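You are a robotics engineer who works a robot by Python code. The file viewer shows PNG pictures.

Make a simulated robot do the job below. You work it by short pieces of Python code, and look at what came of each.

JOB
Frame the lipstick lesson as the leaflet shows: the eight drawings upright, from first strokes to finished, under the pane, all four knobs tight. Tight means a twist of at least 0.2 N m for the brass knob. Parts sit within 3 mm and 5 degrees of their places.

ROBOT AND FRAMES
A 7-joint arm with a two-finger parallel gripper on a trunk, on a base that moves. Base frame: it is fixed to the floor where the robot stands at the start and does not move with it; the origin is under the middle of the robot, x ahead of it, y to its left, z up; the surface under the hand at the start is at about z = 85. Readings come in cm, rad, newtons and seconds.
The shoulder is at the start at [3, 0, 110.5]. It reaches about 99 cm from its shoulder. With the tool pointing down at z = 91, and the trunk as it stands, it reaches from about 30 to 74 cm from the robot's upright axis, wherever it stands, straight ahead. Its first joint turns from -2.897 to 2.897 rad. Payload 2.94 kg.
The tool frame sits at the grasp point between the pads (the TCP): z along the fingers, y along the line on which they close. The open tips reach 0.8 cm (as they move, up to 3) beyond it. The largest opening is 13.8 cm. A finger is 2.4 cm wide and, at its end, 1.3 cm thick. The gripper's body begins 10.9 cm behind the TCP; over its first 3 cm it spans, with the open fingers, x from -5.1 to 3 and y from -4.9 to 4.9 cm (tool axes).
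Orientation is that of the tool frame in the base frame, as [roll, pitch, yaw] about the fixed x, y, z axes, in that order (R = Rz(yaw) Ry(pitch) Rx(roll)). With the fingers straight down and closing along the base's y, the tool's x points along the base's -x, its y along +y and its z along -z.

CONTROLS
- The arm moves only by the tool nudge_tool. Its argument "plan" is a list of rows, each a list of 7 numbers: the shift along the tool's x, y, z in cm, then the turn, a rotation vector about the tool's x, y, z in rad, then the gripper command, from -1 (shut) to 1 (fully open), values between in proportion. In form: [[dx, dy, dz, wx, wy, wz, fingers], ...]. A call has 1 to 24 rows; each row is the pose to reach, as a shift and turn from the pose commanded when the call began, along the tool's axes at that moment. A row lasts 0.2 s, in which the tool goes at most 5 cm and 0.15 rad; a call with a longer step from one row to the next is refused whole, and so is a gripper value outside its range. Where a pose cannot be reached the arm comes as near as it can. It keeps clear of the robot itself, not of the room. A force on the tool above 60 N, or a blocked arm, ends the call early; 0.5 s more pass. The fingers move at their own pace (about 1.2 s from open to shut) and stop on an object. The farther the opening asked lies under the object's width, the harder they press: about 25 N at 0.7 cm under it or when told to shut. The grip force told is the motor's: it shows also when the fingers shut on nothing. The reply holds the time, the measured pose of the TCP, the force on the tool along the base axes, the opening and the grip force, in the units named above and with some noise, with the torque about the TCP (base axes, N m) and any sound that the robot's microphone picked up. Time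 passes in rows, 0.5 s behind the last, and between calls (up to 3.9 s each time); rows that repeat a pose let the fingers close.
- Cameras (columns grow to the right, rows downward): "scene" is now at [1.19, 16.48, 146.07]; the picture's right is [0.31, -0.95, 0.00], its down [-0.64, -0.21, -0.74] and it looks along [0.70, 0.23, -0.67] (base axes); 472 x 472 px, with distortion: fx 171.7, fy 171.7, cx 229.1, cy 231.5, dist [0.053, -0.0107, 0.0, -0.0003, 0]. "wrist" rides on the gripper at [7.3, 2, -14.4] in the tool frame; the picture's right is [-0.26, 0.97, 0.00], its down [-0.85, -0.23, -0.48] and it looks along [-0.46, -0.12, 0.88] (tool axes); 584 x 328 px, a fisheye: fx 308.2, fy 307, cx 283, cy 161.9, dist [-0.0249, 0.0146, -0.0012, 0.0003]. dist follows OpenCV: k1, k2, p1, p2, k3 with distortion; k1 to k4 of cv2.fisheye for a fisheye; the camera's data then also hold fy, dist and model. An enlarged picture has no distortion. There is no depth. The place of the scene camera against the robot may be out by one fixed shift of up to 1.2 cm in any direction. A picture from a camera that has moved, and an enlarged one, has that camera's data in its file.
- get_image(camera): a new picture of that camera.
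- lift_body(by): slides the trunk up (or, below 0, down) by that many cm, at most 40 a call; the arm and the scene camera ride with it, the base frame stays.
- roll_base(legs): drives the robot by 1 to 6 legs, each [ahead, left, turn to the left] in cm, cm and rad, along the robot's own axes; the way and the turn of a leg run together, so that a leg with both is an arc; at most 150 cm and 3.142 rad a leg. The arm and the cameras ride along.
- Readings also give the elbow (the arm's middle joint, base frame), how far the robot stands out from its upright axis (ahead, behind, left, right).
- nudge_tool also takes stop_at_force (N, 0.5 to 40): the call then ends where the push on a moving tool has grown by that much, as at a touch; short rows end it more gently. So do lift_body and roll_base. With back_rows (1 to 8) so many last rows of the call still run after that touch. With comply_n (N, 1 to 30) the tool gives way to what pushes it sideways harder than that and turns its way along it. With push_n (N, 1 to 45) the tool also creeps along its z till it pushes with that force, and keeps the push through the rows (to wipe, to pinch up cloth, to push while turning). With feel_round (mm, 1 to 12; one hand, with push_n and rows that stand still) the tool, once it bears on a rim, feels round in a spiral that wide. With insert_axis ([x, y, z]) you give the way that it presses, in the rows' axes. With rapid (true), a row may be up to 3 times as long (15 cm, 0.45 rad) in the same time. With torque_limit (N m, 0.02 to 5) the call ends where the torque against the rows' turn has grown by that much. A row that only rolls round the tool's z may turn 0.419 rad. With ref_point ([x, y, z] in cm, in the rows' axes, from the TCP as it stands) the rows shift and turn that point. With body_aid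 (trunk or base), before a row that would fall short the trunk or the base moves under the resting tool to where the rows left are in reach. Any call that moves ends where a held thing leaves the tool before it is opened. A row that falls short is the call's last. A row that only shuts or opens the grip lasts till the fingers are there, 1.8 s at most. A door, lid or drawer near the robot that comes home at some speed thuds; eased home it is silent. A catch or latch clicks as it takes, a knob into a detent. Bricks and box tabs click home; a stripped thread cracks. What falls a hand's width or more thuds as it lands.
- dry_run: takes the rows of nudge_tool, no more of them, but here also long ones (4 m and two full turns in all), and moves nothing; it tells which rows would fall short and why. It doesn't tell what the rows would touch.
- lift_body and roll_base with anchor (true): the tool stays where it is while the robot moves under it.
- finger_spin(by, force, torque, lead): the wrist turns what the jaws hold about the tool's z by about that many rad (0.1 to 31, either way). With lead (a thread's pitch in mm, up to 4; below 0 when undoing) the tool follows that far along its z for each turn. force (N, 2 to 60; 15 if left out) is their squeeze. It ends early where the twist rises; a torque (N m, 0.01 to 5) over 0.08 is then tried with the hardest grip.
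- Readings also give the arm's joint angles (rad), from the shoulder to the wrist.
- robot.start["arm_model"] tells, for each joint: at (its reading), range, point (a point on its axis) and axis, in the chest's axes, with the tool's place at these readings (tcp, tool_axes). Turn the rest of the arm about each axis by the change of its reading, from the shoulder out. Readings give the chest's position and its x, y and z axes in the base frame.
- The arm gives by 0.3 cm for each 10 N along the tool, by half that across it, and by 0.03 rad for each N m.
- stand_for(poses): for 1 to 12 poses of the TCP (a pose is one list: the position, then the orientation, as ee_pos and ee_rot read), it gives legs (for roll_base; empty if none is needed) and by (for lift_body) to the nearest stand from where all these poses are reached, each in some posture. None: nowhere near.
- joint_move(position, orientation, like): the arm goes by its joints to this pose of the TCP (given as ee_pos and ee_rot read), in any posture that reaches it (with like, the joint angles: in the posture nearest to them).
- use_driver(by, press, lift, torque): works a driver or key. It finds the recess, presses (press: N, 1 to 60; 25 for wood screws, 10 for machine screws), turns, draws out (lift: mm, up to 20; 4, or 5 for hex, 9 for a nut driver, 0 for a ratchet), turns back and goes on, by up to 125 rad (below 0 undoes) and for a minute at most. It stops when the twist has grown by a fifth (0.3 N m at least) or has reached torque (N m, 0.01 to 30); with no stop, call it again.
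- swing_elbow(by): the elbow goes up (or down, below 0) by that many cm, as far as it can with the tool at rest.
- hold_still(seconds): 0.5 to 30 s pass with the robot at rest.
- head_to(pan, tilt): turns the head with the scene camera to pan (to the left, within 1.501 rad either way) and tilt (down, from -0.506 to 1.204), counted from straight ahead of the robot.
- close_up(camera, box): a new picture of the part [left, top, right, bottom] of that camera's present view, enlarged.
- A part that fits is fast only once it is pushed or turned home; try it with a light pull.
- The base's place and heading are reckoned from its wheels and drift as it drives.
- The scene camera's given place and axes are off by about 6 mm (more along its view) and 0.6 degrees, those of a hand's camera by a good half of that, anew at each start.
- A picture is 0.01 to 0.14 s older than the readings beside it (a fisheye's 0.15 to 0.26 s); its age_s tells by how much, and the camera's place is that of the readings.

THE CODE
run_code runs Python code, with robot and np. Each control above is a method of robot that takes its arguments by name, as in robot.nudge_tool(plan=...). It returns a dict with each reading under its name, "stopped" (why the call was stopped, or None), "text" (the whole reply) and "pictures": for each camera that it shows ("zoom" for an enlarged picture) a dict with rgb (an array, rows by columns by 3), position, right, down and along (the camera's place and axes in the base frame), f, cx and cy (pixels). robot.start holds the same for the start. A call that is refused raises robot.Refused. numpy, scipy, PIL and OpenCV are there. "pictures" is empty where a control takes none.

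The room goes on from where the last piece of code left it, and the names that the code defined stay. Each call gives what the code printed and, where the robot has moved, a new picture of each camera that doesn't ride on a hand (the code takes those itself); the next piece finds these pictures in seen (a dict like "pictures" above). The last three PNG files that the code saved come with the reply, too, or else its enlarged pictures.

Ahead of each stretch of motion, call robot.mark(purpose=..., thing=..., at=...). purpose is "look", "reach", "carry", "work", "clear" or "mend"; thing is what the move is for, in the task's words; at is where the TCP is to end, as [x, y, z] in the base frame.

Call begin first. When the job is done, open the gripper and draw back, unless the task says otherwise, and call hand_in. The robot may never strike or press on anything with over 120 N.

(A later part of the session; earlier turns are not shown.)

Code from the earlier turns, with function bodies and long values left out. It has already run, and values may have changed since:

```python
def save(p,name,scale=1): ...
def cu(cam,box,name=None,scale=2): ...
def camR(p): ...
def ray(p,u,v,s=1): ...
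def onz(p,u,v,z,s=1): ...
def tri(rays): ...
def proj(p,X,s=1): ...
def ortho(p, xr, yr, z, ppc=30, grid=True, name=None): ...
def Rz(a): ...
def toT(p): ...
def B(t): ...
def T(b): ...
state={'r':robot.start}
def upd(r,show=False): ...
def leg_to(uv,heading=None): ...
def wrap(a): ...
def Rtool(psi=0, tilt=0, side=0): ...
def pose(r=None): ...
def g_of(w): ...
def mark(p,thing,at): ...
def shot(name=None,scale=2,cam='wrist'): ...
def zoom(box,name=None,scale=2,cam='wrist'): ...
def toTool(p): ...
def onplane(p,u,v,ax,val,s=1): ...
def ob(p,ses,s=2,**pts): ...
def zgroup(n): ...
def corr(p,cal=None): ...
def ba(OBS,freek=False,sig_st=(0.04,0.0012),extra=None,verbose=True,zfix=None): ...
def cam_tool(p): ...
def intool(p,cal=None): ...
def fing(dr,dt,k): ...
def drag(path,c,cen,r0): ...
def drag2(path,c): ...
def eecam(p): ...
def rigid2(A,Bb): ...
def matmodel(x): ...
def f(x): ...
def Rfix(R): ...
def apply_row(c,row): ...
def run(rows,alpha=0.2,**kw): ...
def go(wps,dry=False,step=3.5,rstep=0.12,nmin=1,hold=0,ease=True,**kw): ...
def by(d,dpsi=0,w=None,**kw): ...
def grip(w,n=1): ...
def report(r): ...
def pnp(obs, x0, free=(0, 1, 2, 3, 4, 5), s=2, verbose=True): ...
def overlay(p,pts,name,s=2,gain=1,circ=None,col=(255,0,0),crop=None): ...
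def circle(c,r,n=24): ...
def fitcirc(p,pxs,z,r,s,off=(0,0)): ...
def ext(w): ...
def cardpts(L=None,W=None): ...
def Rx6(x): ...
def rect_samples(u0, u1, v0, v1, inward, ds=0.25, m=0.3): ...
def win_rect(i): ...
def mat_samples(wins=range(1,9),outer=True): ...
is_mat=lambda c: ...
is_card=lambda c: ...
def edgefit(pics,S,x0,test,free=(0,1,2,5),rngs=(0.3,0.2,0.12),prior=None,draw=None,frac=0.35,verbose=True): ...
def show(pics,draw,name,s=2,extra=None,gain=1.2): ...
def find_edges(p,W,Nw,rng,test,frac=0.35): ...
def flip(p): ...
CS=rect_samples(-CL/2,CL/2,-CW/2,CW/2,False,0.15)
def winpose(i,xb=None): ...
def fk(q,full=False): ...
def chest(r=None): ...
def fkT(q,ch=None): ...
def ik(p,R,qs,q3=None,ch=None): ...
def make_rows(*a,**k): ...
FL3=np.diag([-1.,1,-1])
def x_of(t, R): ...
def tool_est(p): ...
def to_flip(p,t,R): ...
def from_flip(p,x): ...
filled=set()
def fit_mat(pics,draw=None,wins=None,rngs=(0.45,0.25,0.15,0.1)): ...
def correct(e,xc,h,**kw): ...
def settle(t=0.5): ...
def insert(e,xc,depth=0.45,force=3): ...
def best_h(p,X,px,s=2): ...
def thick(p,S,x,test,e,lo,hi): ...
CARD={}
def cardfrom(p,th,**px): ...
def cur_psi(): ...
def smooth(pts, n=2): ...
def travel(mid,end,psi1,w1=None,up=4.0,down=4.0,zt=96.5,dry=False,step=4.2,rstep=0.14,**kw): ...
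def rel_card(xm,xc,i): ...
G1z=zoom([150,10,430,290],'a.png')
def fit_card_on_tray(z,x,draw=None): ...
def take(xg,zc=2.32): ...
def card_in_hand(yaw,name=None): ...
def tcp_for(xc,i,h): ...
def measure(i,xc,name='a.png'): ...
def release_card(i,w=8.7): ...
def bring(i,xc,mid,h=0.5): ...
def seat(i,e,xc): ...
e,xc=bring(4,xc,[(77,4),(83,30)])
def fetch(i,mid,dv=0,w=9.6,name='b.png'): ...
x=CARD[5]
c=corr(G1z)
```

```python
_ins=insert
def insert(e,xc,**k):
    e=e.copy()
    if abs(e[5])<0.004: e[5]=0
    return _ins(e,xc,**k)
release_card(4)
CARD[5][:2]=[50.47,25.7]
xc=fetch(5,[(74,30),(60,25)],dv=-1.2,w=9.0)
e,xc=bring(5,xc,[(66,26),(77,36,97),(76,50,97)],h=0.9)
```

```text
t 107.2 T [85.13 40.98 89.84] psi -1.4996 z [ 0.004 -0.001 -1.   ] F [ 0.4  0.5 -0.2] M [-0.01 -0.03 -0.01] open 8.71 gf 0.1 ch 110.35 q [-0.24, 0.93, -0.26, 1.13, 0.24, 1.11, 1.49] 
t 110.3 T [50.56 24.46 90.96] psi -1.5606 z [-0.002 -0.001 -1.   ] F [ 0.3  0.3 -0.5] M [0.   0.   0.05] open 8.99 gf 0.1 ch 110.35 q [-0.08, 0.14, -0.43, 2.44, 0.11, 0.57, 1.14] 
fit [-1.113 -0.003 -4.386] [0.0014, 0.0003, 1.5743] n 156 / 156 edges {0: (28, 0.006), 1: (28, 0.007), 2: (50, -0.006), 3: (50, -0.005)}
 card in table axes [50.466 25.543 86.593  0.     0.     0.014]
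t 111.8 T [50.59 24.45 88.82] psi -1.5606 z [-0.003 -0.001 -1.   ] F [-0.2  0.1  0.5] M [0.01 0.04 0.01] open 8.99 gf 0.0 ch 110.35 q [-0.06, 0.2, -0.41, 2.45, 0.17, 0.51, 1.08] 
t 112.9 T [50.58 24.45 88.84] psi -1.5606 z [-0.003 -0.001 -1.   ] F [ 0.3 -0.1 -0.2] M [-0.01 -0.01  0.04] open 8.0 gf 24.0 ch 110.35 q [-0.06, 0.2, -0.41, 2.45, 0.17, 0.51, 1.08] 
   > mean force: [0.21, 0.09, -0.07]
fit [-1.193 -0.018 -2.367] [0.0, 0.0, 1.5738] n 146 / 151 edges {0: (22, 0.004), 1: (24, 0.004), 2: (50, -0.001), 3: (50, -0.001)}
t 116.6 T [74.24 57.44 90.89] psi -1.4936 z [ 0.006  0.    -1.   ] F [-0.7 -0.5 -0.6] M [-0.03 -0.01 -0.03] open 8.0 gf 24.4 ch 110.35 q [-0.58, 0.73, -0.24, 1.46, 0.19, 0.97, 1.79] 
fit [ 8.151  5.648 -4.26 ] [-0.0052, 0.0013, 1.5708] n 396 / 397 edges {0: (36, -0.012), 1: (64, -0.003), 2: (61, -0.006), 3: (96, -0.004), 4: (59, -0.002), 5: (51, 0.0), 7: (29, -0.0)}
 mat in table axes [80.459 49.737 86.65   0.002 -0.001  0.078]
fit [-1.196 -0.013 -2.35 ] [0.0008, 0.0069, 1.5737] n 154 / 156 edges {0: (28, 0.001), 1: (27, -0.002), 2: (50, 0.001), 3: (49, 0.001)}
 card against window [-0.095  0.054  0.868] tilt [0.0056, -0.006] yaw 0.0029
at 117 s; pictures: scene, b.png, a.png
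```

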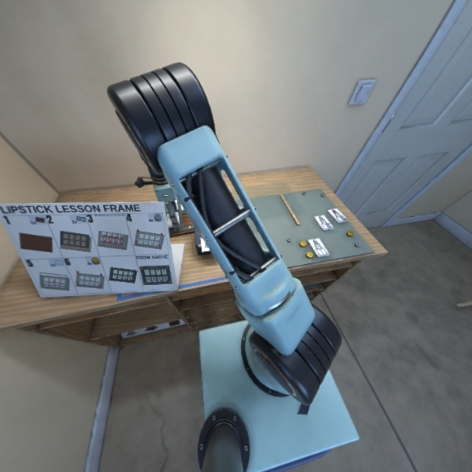

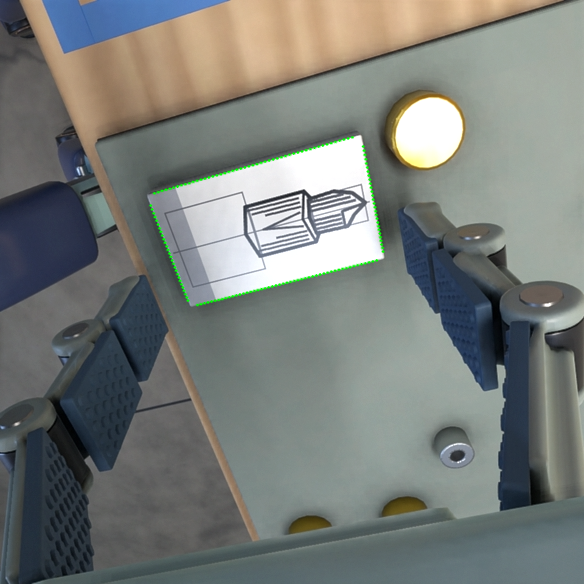

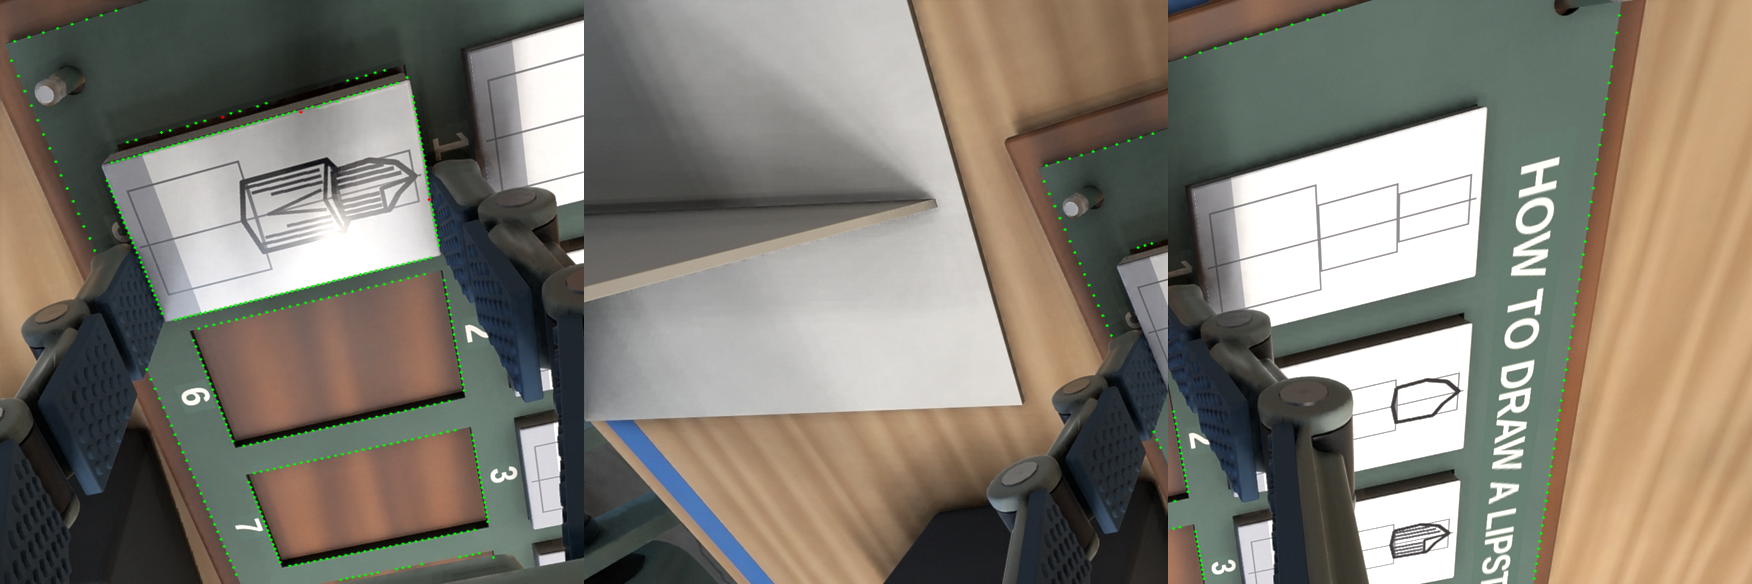

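```python
seat(5,e,xc)
release_card(5,8.4); settle()
z=zoom([300,70,420,190],'b.png')
```

```text
t 118.9 T [74.39 57.46 89.61] psi -1.4916 z [ 0.006  0.    -1.   ] F [-0.4  1.3  0.1] M [-0.01  0.03  0.01] open 8.0 gf 24.1 ch 110.35 q [-0.57, 0.75, -0.24, 1.46, 0.2, 0.95, 1.78] 
fit [ 8.103  5.544 -2.991] [-0.0046, 0.0011, 1.5706] n 349 / 360 edges {0: (34, -0.009), 1: (67, -0.003), 2: (32, -0.003), 3: (82, -0.005), 4: (56, -0.001), 5: (48, -0.0), 7: (30, -0.003)}
 mat in table axes [80.399 49.73  86.679  0.002 -0.     0.077]
fit [-1.197 -0.016 -2.351] [0.0017, 0.0064, 1.5742] n 155 / 156 edges {0: (28, 0.001), 1: (27, -0.001), 2: (50, 0.001), 3: (50, 0.001)}
 card against window [ 0.012  0.004 -0.396] tilt [0.0053, -0.0064] yaw 0.0036
t 119.9 T [74.38 57.45 89.6 ] psi -1.4936 z [ 0.004  0.    -1.   ] F [-0.5  0.5  0.9] M [-0.02 -0.   -0.01] open 8.42 gf 0.0 ch 110.35 q [-0.57, 0.75, -0.24, 1.46, 0.2, 0.95, 1.78]
at 120 s; pictures: scene, c.png, b.png
```

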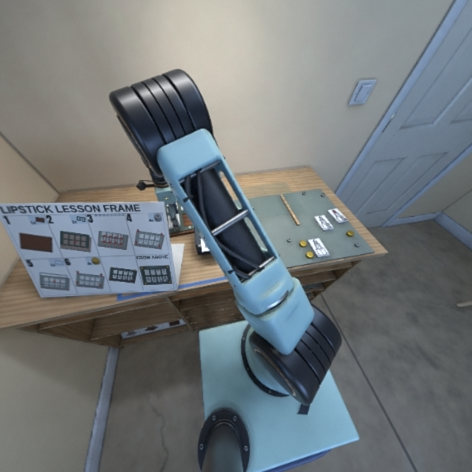

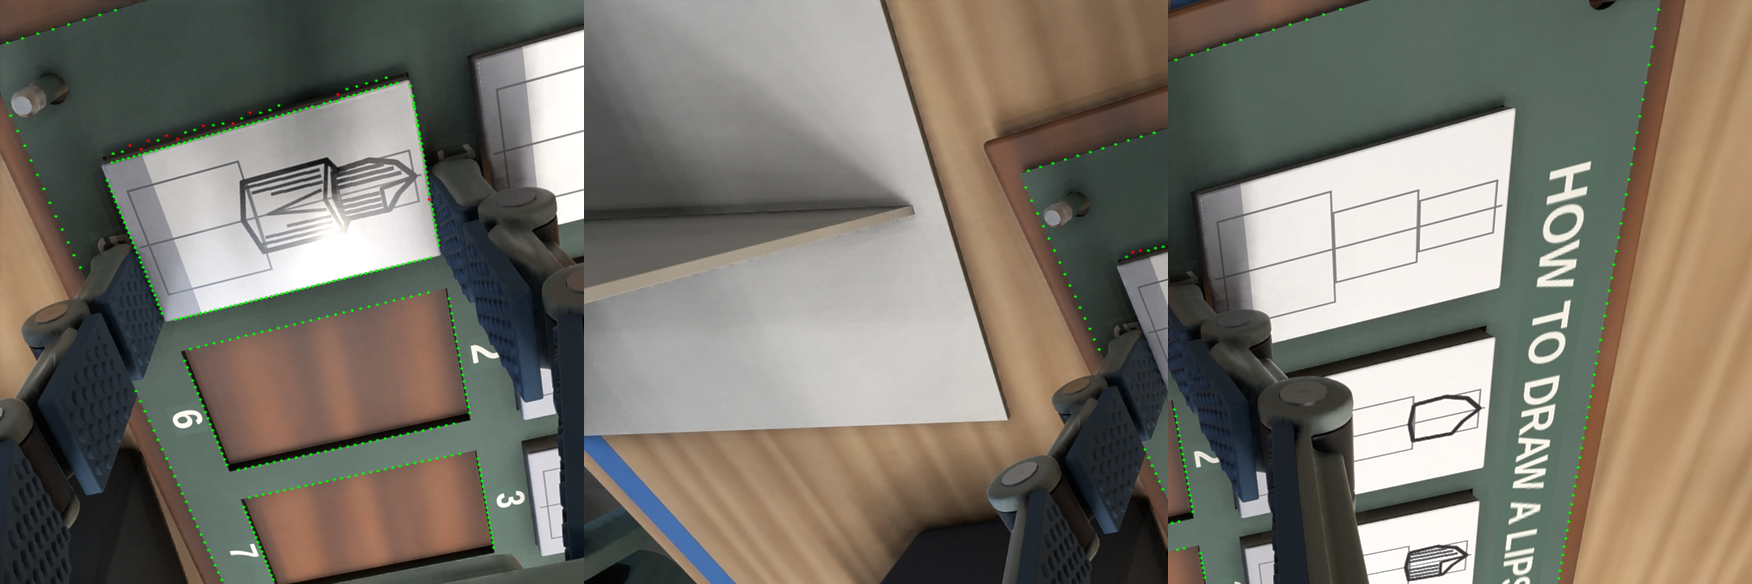

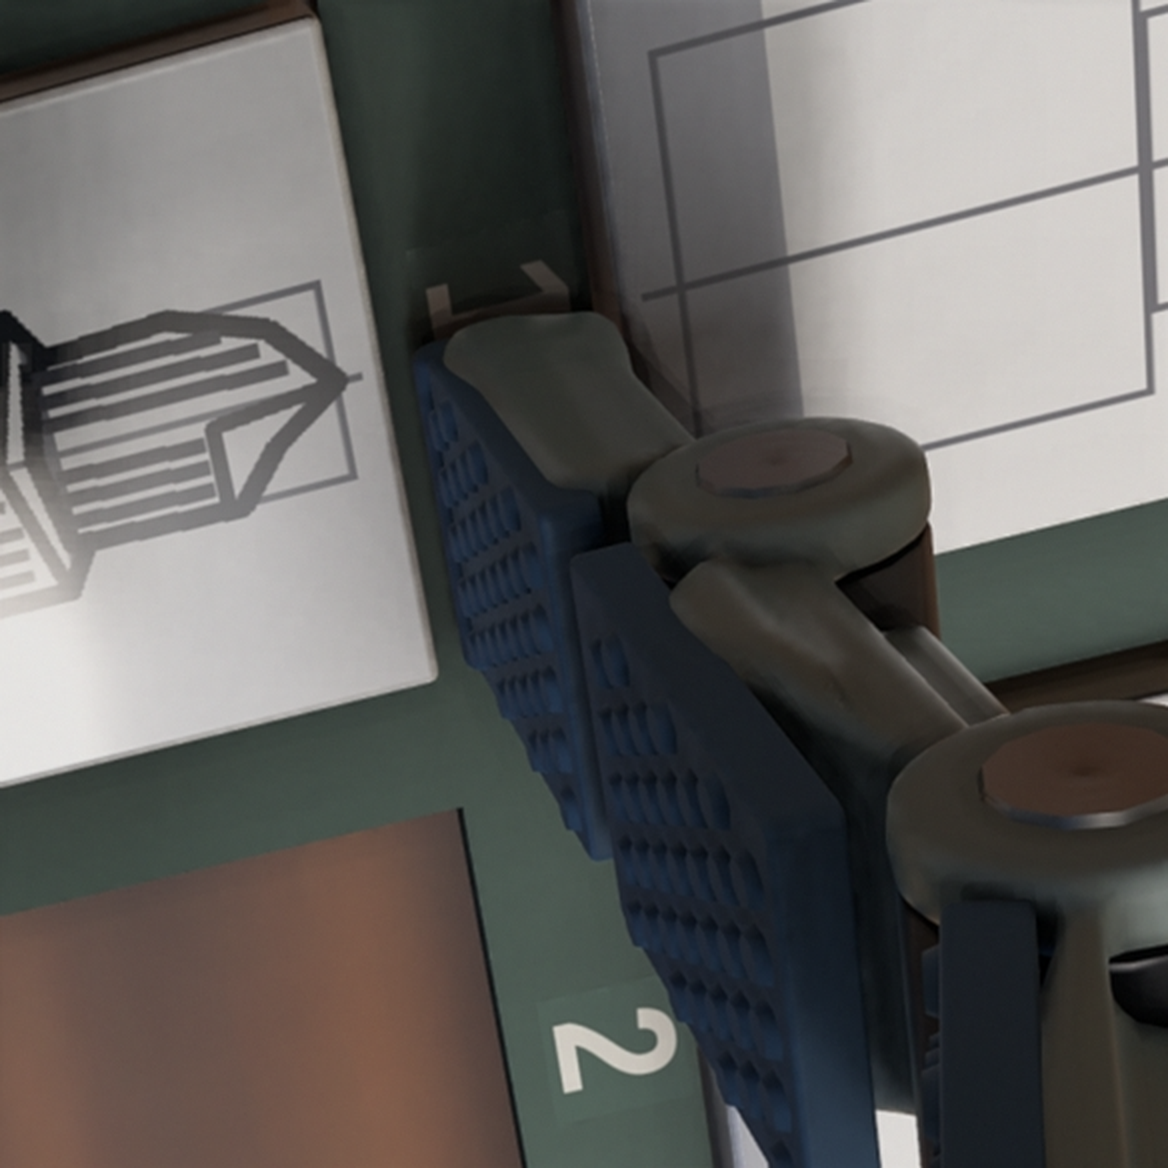

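```python
def mat_samples(wins=range(1,9),outer=True):
    L=[rect_samples(*win_rect(i),True) for i in wins]
    if outer: L.append(rect_samples(-11.464,11.485,-14.985,14.966,False,0.25))
    return np.vstack([l[0] for l in L]),np.vstack([l[1] for l in L]),np.concatenate([l[2]+(4 if (outer and k==len(L)-1) else 0) for k,l in enumerate(L)])
xc=fetch(6,[(76.5,50,97),(76,34,97),(58,10)])
e,xc=bring(6,xc,[(60,11),(77,32,97),(76.5,45,97)],h=0.6)
```

```text
t 124.7 T [50.64  2.82 90.91] psi -1.5496 z [ 0.002 -0.001 -1.   ] F [ 0.   0.4 -0.1] M [-0.04 -0.01  0.01] open 9.52 gf 0.1 ch 110.35 q [0.45, 0.42, -0.46, 2.05, 0.28, 0.72, 0.48] 
fit [-0.007  0.089 -4.426] [-0.0015, 0.0041, 1.5622] n 156 / 156 edges {0: (28, 0.006), 1: (28, 0.007), 2: (50, -0.006), 3: (50, -0.006)}
 card in table axes [50.733  2.768 86.532  0.     0.     0.014]
t 126.4 T [50.79  2.8  88.86] psi -1.5656 z [-0.002 -0.003 -1.   ] F [-0.2  0.3 -0.1] M [0.03 0.02 0.  ] open 8.98 gf 0.1 ch 110.35 q [0.46, 0.46, -0.44, 2.06, 0.31, 0.68, 0.48] 
t 127.3 T [50.79  2.8  88.9 ] psi -1.5656 z [-0.002 -0.003 -1.   ] F [0.4 0.1 2. ] M [ 0.02  0.07 -0.04] open 8.0 gf 15.2 ch 110.35 q [0.46, 0.46, -0.44, 2.06, 0.31, 0.68, 0.48] 
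   > mean force: [-0.08, 0.23, 0.32]
fit [ 0.056 -0.026 -2.404] [0.0, 0.0, 1.5774] n 149 / 151 edges {0: (22, 0.003), 1: (27, 0.016), 2: (50, -0.002), 3: (50, -0.002)}
t 131.4 T [74.53 52.7  90.61] psi -1.4986 z [-0.001  0.001 -1.   ] F [-0.7  0.2  0.3] M [ 0.04 -0.03  0.01] open 8.0 gf 24.3 ch 110.35 q [-0.51, 0.71, -0.26, 1.52, 0.21, 0.94, 1.7] 
fit [ 3.255  5.646 -3.934] [0.0001, -0.0006, 1.5777] n 381 / 394 edges {0: (33, -0.01), 1: (61, -0.003), 2: (32, -0.005), 3: (66, -0.002), 4: (109, -0.001), 5: (80, -0.001)}
 mat in table axes [80.385 49.752 86.685  0.001  0.001  0.078]
fit [ 0.057 -0.016 -2.425] [0.0021, 0.0038, 1.577] n 156 / 156 edges {0: (28, 0.001), 1: (28, 0.0), 2: (50, -0.0), 3: (50, 0.0)}
 card against window [-0.068  0.141  0.512] tilt [0.0043, -0.002] yaw -0.0008
at 132 s; pictures: scene, b.png, a.png
```

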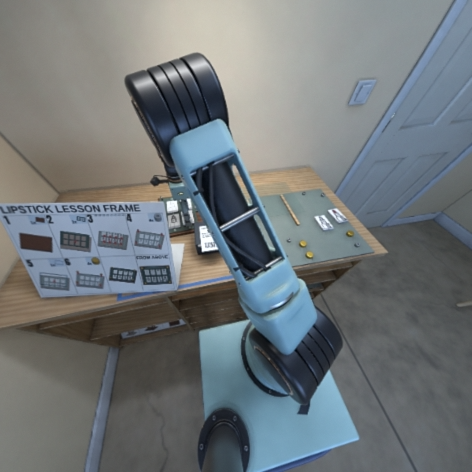

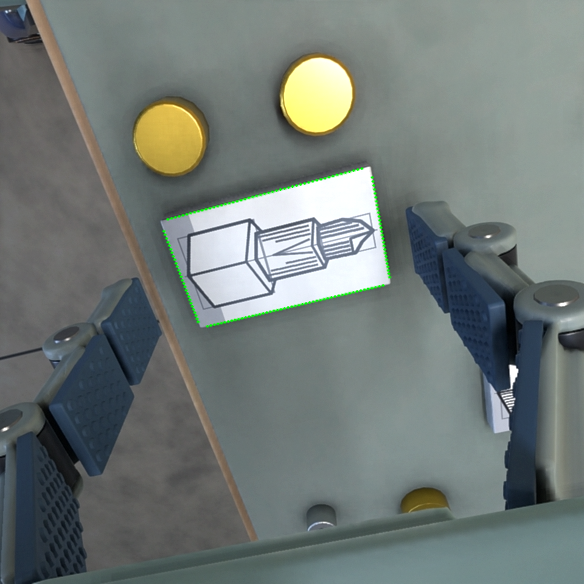

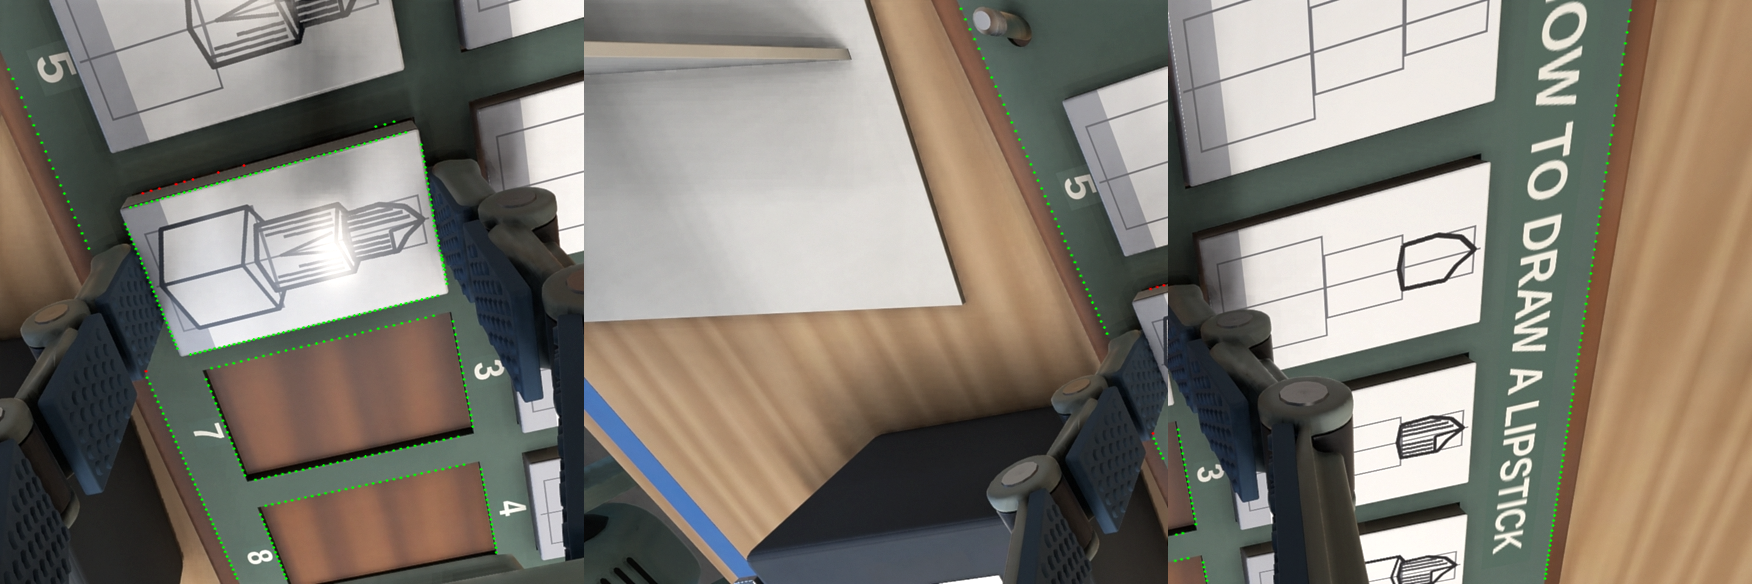

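```python
seat(6,e,xc); release_card(6,8.4)
xc=fetch(7,[(76.5,45,97),(76,30,97),(66,3)])
e,xc=bring(7,xc,[(67,4),(77,28,97),(76.8,39,97)],h=0.6)
```

```text
t 133.6 T [74.74 52.57 89.94] psi -1.4986 z [-0.001  0.001 -1.   ] F [-0.5 -0.3 -0.5] M [ 0.03  0.01 -0.01] open 8.0 gf 24.0 ch 110.35 q [-0.51, 0.72, -0.26, 1.52, 0.22, 0.93, 1.69] STOP
   > stopped in row 6: the force on the tool changed by as much as was asked; the commanded pose now lies on the row's line, as far along as the tool got
fit [ 3.095  5.53  -3.268] [0.001, 0.0002, 1.5775] n 394 / 394 edges {0: (30, -0.012), 1: (55, -0.005), 2: (32, -0.003), 3: (92, -0.001), 4: (108, 0.0), 5: (77, 0.0)}
 mat in table axes [80.468 49.752 86.667  0.001  0.     0.078]
fit [ 0.054 -0.016 -2.418] [0.0027, 0.0045, 1.5771] n 155 / 156 edges {0: (27, 0.002), 1: (28, 0.002), 2: (50, 0.0), 3: (50, -0.0)}
 card against window [ 0.046 -0.017 -0.145] tilt [0.0043, -0.0018] yaw -0.0004
Traceback (most recent call last):
  File "code69", line 1, in <module>
    seat(6,e,xc); release_card(6,8.4)
    ~~~~^^^^^^^^
  File "code64", line 3, in seat
    e2,xc2=measure(i,xc,'c.png'); assert e2[2]<-0.22, 'not seated'
                                         ^^^^^^^^^^^
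AssertionError: not seated
at 134 s; pictures: scene, c.png
```

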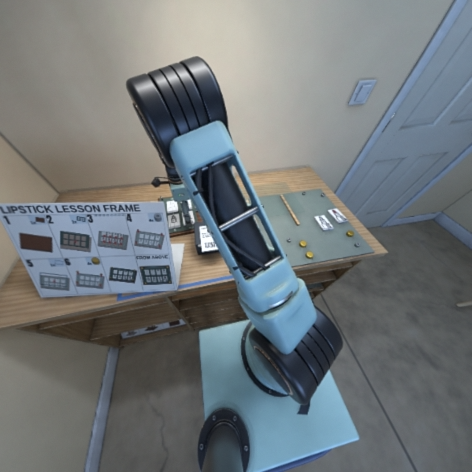

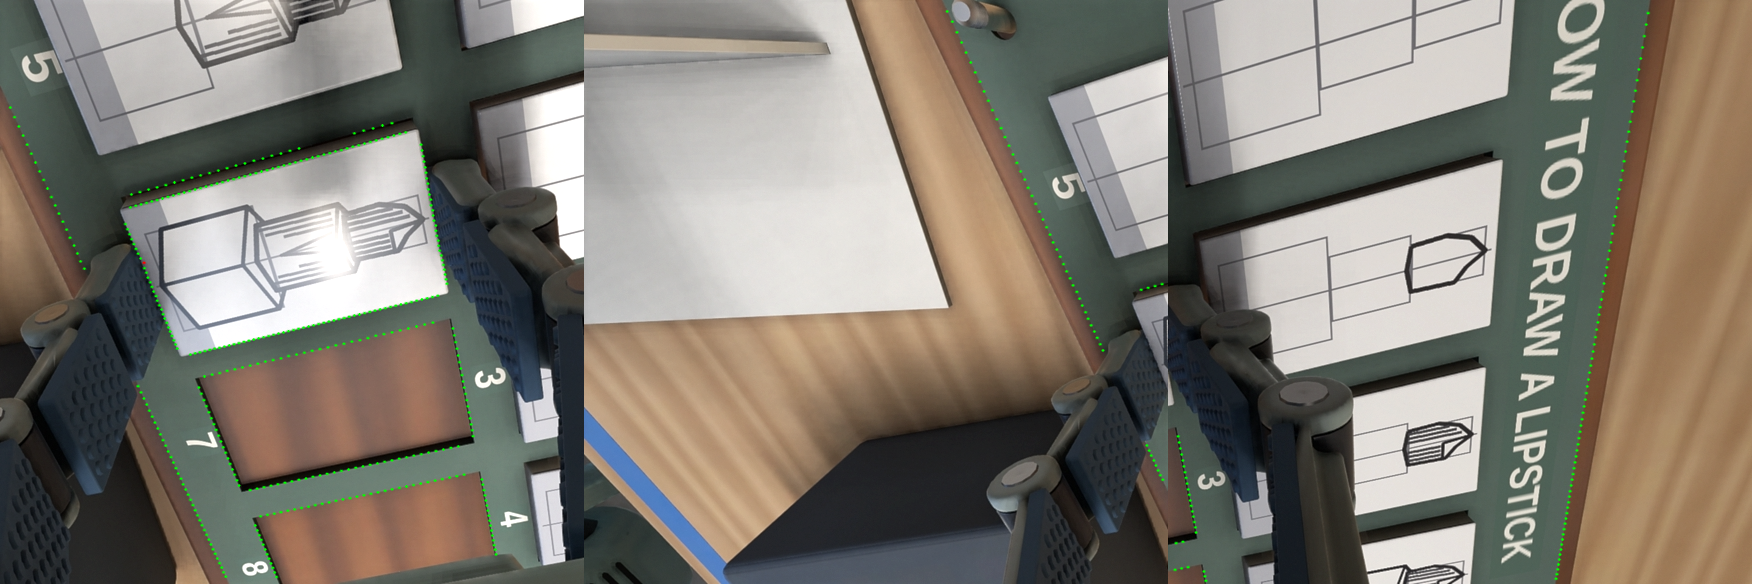

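```python
r=by((-0.04,0,-0.3),step=0.1,ease=False,stop_at_force=4); settle()
e2,xc2=measure(6,xc,'c.png')
```

```text
t 135.2 T [74.59 52.51 89.68] psi -1.4986 z [-0.001  0.001 -1.   ] F [ 0.  -1.6 -0.1] M [-0.01 -0.01 -0.01] open 8.0 gf 24.8 ch 110.35 q [-0.51, 0.72, -0.26, 1.52, 0.22, 0.93, 1.69] 
fit [ 3.088  5.541 -3.014] [0.0004, -0.0003, 1.5772] n 377 / 396 edges {0: (29, -0.009), 1: (57, -0.003), 2: (33, -0.005), 3: (75, -0.008), 4: (107, -0.001), 5: (76, -0.0)}
 mat in table axes [80.354 49.793 86.611  0.001  0.001  0.079]
fit [ 0.053 -0.016 -2.416] [0.0029, 0.0043, 1.5772] n 155 / 156 edges {0: (27, 0.002), 1: (28, 0.002), 2: (50, -0.0), 3: (50, 0.0)}
 card against window [ 0.035 -0.025 -0.399] tilt [0.0046, -0.0025] yaw -0.0
at 136 s; pictures: scene, c.png
```

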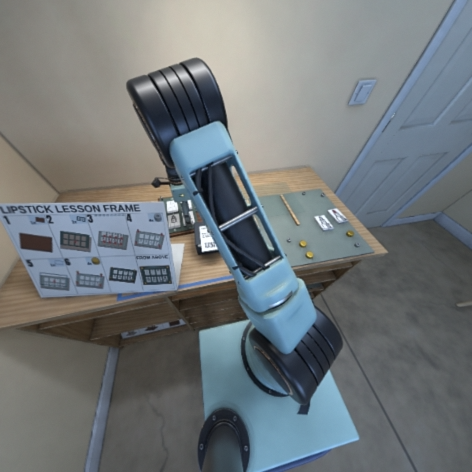

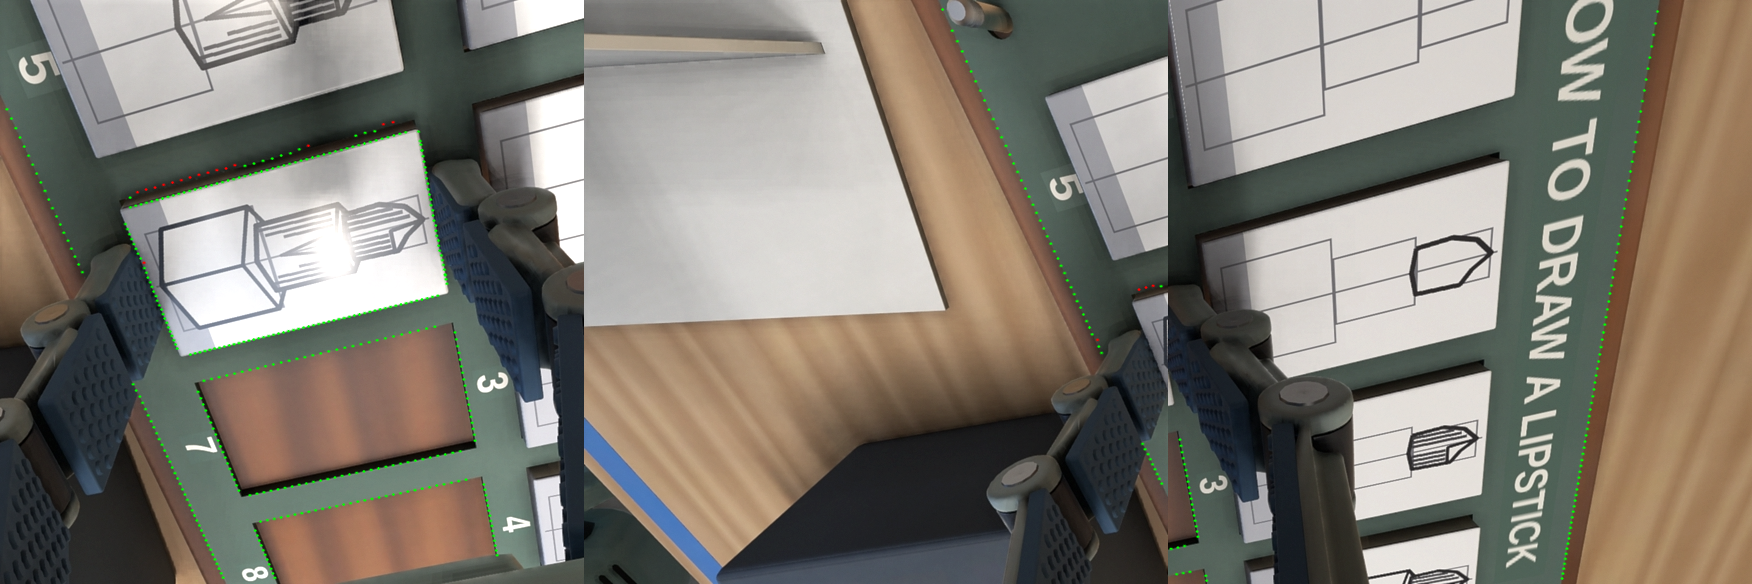

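```python
def insert(e,xc,**k):
    e=e.copy(); e[:2]*=0.8
    if abs(e[5])<0.004: e[5]=0
    return _ins(e,xc,**k)
release_card(6,8.4)
xc=fetch(7,[(76.5,45,97),(76,30,97),(66,3)])
e,xc=bring(7,xc,[(67,4),(77,28,97),(76.8,39,97)],h=0.6)
```

```text
t 136.3 T [74.59 52.51 89.68] psi -1.4986 z [-0.001  0.001 -1.   ] F [-0.3  0.5  1.3] M [0.03 0.   0.03] open 8.38 gf 0.1 ch 110.35 q [-0.51, 0.72, -0.26, 1.52, 0.22, 0.93, 1.69] 
t 140.5 T [62.4  -6.06 91.11] psi -1.5536 z [-0.004 -0.006 -1.   ] F [ 0.4 -0.2  0.8] M [-0.02 -0.03  0.03] open 9.51 gf 0.0 ch 110.35 q [0.54, 0.74, -0.38, 1.48, 0.3, 0.98, 0.57] 
fit [-0.169  0.02  -4.511] [0.0032, 0.0059, 1.5657] n 156 / 156 edges {0: (28, 0.006), 1: (28, 0.005), 2: (50, -0.005), 3: (50, -0.004)}
 card in table axes [62.315 -5.957 86.573  0.     0.     0.013]
t 142.1 T [62.36 -5.88 88.8 ] psi -1.5596 z [-0.004 -0.006 -1.   ] F [-0.1 -0.1 -0.5] M [0.01 0.02 0.02] open 9.01 gf 0.0 ch 110.35 q [0.54, 0.77, -0.38, 1.5, 0.31, 0.93, 0.57] 
t 143.3 T [62.36 -5.88 88.82] psi -1.5596 z [-0.003 -0.004 -1.   ] F [ 0.2 -0.1 -0.4] M [-0.   -0.01  0.01] open 8.02 gf 23.7 ch 110.35 q [0.54, 0.77, -0.38, 1.5, 0.32, 0.94, 0.57] 
   > mean force: [0.09, 0.26, 0.32]
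fit [ 0.056 -0.024 -2.383] [0.0, 0.0, 1.571] n 156 / 156 edges {0: (28, 0.004), 1: (28, 0.014), 2: (50, -0.002), 3: (50, -0.002)}
t 147.1 T [75.19 46.38 90.82] psi -1.4896 z [ 0.003  0.004 -1.   ] F [-0.2  0.3  0.3] M [-0.03 -0.02 -0.02] open 8.02 gf 23.9 ch 110.35 q [-0.42, 0.67, -0.28, 1.58, 0.22, 0.92, 1.57] 
fit [-2.946  5.581 -4.064] [-0.0048, -0.002, 1.5696] n 377 / 378 edges {0: (18, -0.009), 1: (36, -0.005), 2: (32, 0.002), 3: (47, -0.0), 4: (103, 0.0), 5: (67, -0.0), 6: (74, 0.001)}
 mat in table axes [80.44  49.742 86.739  0.001  0.002  0.08 ]
fit [ 0.046 -0.017 -2.357] [0.0029, 0.0055, 1.5726] n 156 / 156 edges {0: (28, 0.002), 1: (28, 0.001), 2: (50, -0.0), 3: (50, -0.0)}
 card against window [-0.025  0.105  0.674] tilt [0.0075, -0.0077] yaw 0.0031
at 148 s; pictures: scene, b.png, a.png
```

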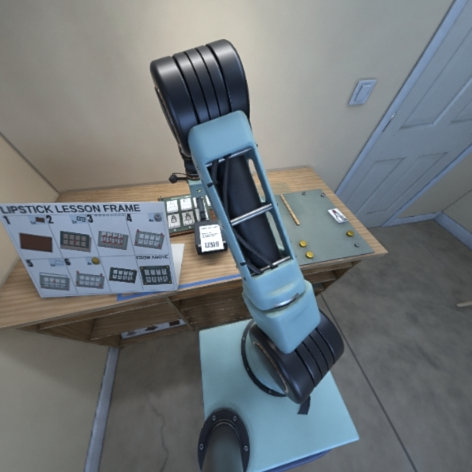

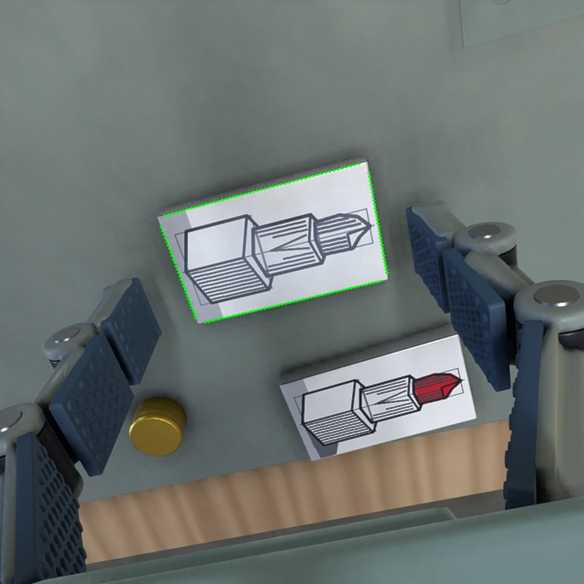

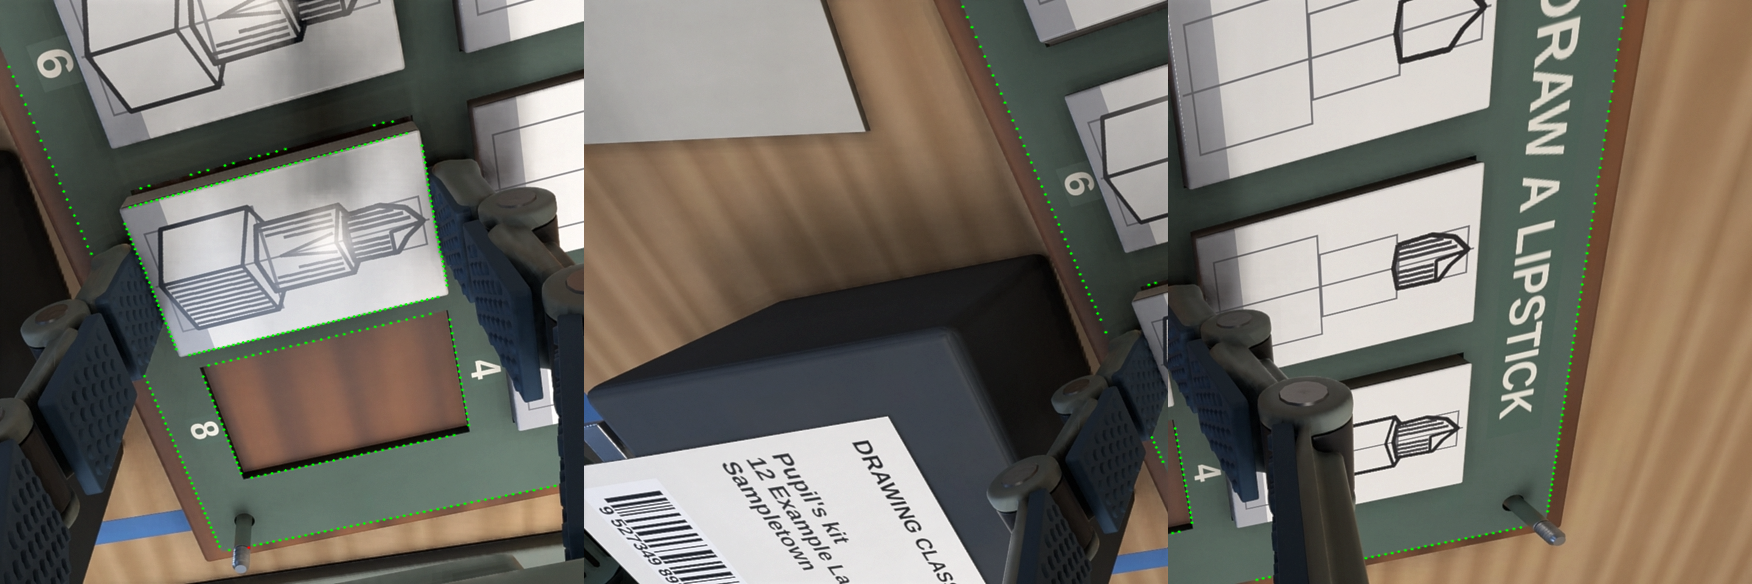

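```python
seat(7,e,xc); release_card(7,8.4)
xc=fetch(8,[(76.8,39,97),(76,24,97),(68,-5)])
e,xc=bring(8,xc,[(69,-4),(77,22,97),(77,33,97)],h=0.6)
```

```text
t 149.3 T [75.17 46.26 89.72] psi -1.4896 z [ 0.003  0.004 -1.   ] F [-0.3 -0.3  0.2] M [-0.02  0.01  0.02] open 8.02 gf 24.8 ch 110.35 q [-0.41, 0.69, -0.27, 1.58, 0.23, 0.89, 1.56] 
fit [-3.12   5.578 -3.022] [-0.004, -0.0019, 1.5696] n 387 / 394 edges {0: (18, -0.01), 1: (41, -0.003), 2: (32, 0.002), 3: (56, 0.0), 4: (102, -0.0), 5: (66, 0.0), 6: (72, 0.001)}
 mat in table axes [80.428 49.753 86.66   0.002  0.002  0.079]
fit [ 0.043 -0.018 -2.35 ] [0.0034, 0.006, 1.5728] n 156 / 156 edges {0: (28, 0.003), 1: (28, 0.0), 2: (50, -0.0), 3: (50, 0.0)}
 card against window [-0.018 -0.062 -0.357] tilt [0.0079, -0.0075] yaw 0.0032
t 150.4 T [75.18 46.26 89.73] psi -1.4896 z [ 0.003  0.004 -1.   ] F [0.1 1.1 0.3] M [-0.02  0.01  0.03] open 8.4 gf 0.0 ch 110.35 q [-0.41, 0.69, -0.27, 1.58, 0.23, 0.89, 1.56] 
t 154.6 T [ 65.11 -14.18  91.  ] psi -1.4766 z [ 0.001 -0.001 -1.   ] F [ 0.5  0.2 -1. ] M [-0.02  0.01  0.02] open 9.51 gf 0.1 ch 110.35 q [0.68, 0.96, -0.34, 1.05, 0.3, 1.18, 0.48] 
fit [-0.045  0.045 -4.453] [0.0007, 0.0019, 1.5723] n 156 / 156 edges {0: (28, 0.005), 1: (28, 0.005), 2: (50, -0.005), 3: (50, -0.005)}
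 card in table axes [ 65.124 -14.224  86.522   0.      0.      0.095]
t 156.3 T [ 65.27 -14.29  88.8 ] psi -1.4706 z [ 0.002  0.    -1.   ] F [0.4 0.1 0.9] M [-0.   -0.01  0.  ] open 9.01 gf 0.0 ch 110.35 q [0.68, 0.98, -0.34, 1.07, 0.31, 1.14, 0.48] 
t 156.8 T [ 65.27 -14.29  88.81] psi -1.4706 z [ 0.002 -0.002 -1.   ] F [ 0.3 -0.2 -0.5] M [-0.04  0.01 -0.02] open 8.0 gf 15.2 ch 110.35 q [0.68, 0.98, -0.34, 1.07, 0.31, 1.14, 0.48] 
   > mean force: [0.06, -0.05, -0.15]
fit [ 0.039 -0.019 -2.288] [0.0, 0.0, 1.5653] n 154 / 154 edges {0: (28, 0.003), 1: (28, 0.006), 2: (48, -0.003), 3: (50, -0.003)}
t 160.7 T [75.78 40.3  90.62] psi -1.4786 z [ 0.002  0.003 -1.   ] F [ 0.2 -0.1 -1. ] M [-0.06  0.02 -0.03] open 8.0 gf 24.3 ch 110.35 q [-0.31, 0.66, -0.28, 1.6, 0.23, 0.91, 1.44] 
fit [-9.12   5.606 -4.035] [-0.0029, -0.0026, 1.5592] n 201 / 201 edges {3: (9, -0.003), 4: (76, -0.0), 5: (41, -0.0), 6: (75, -0.0)}
 mat in table axes [80.531 49.827 86.609  0.001  0.001  0.076]
fit [ 0.043 -0.018 -2.308] [0.001, 0.0014, 1.566] n 156 / 156 edges {0: (28, 0.002), 1: (28, 0.001), 2: (50, -0.001), 3: (50, -0.0)}
 card against window [0.052 0.073 0.688] tilt [0.0041, -0.0038] yaw 0.0068
at 161 s; pictures: scene, c.png, b.png, a.png
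```

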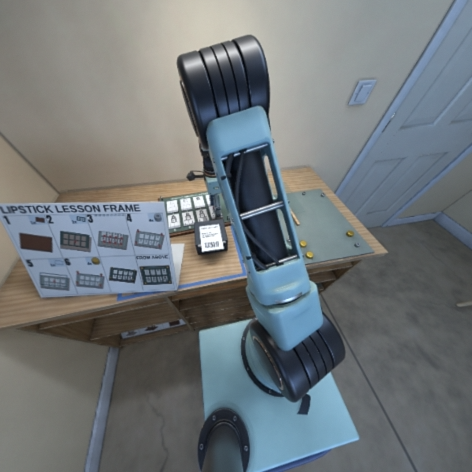

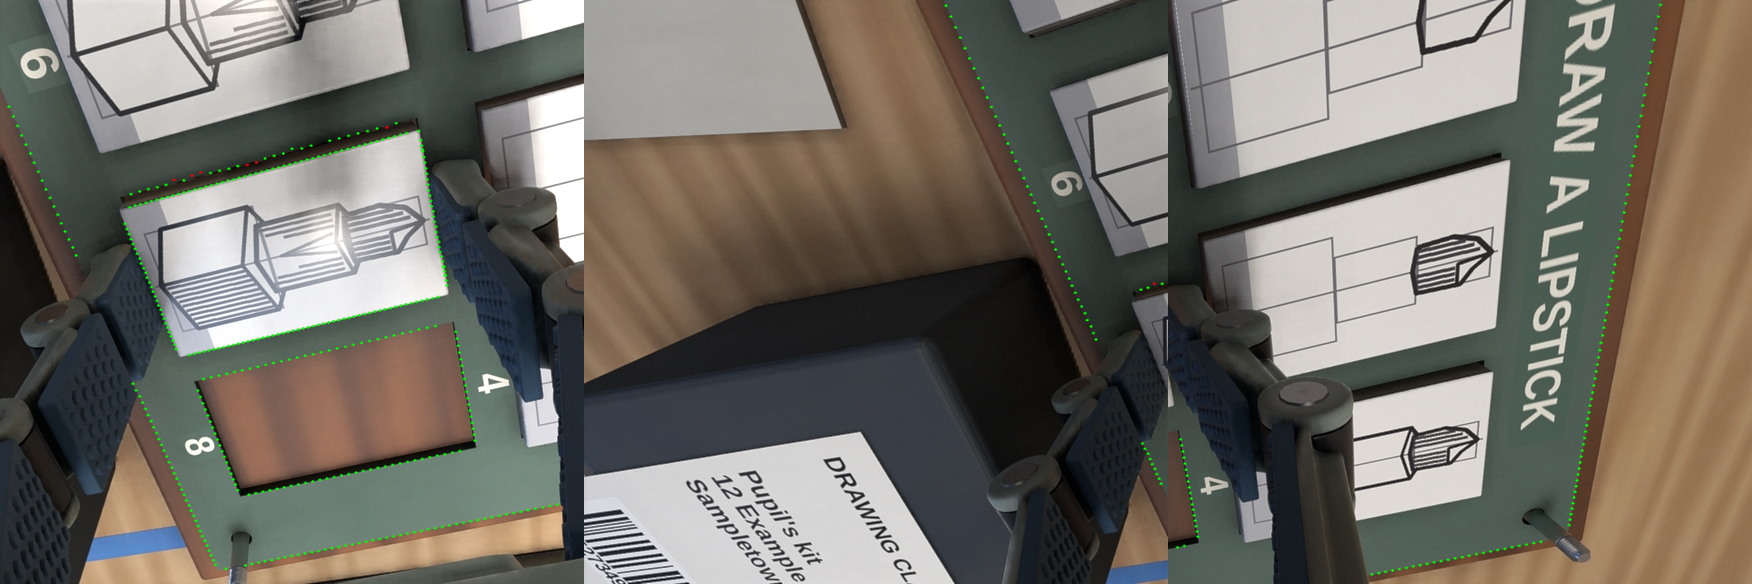

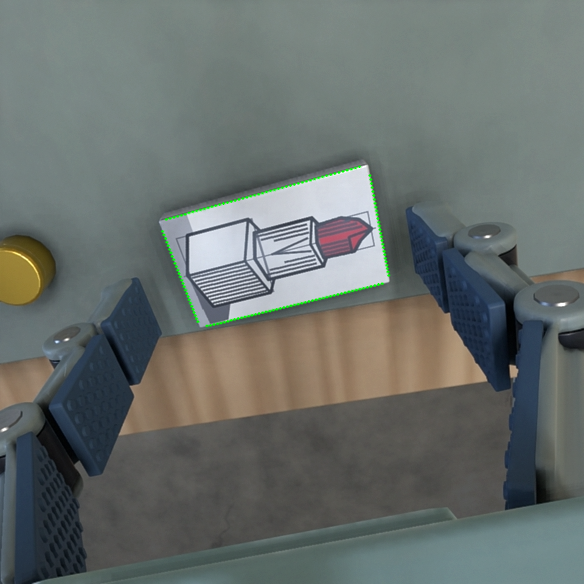

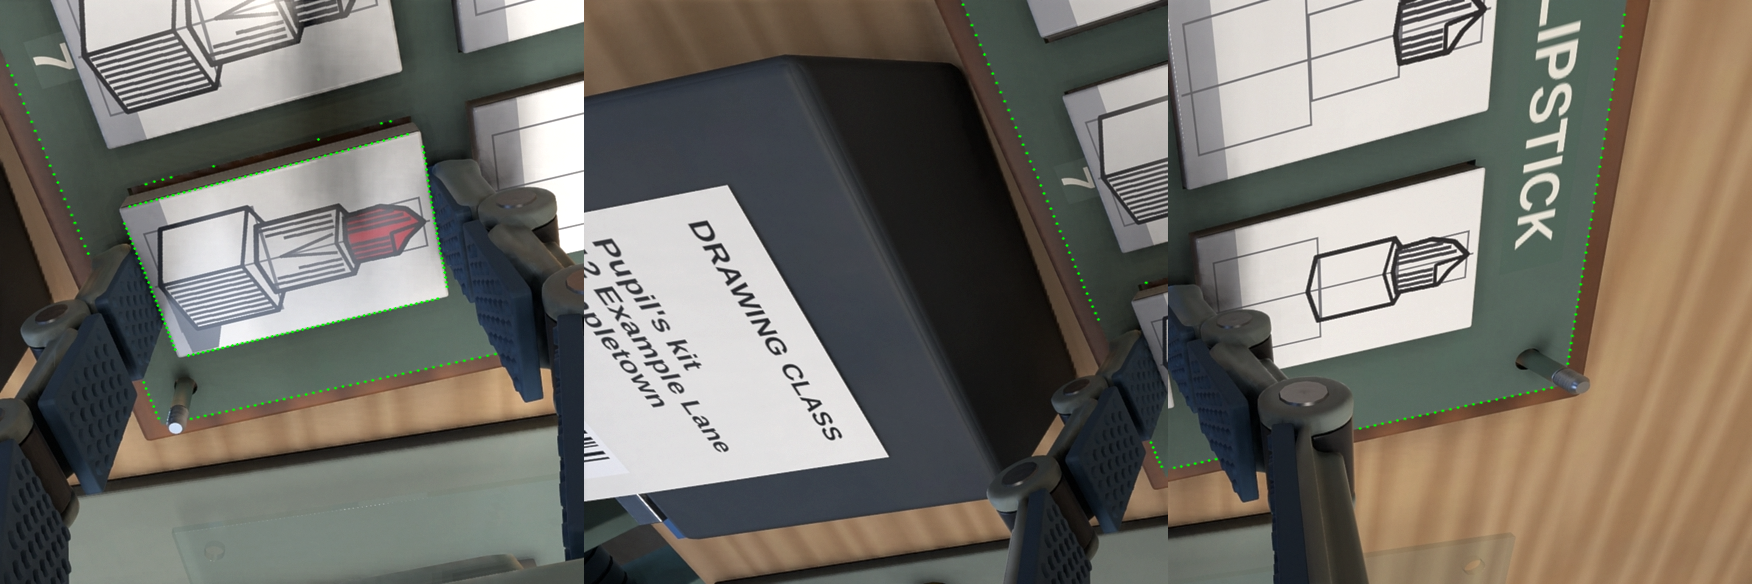

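```python
e[1]-=0.025
seat(8,e,xc)
z=zoom([200,150,400,300],'b.png')
```

```text
t 162.9 T [75.57 40.13 89.63] psi -1.4886 z [ 0.     0.004 -1.   ] F [-1.  -0.3  1.7] M [ 0.01  0.08 -0.01] open 8.0 gf 24.3 ch 110.35 q [-0.31, 0.68, -0.28, 1.61, 0.23, 0.88, 1.44] 
fit [-9.222  5.635 -2.947] [-0.0012, -0.0027, 1.5664] n 226 / 229 edges {1: (6, 0.03), 3: (27, -0.002), 4: (78, 0.0), 5: (39, -0.0), 6: (76, 0.0)}
 mat in table axes [80.451 49.76  86.711  0.001  0.001  0.077]
fit [ 0.039 -0.016 -2.299] [0.0015, 0.0021, 1.5661] n 155 / 156 edges {0: (27, 0.002), 1: (28, 0.001), 2: (50, -0.0), 3: (50, 0.0)}
 card against window [-0.039  0.019 -0.384] tilt [0.0048, -0.0027] yaw -0.0004
at 163 s; pictures: scene, c.png, b.png
```

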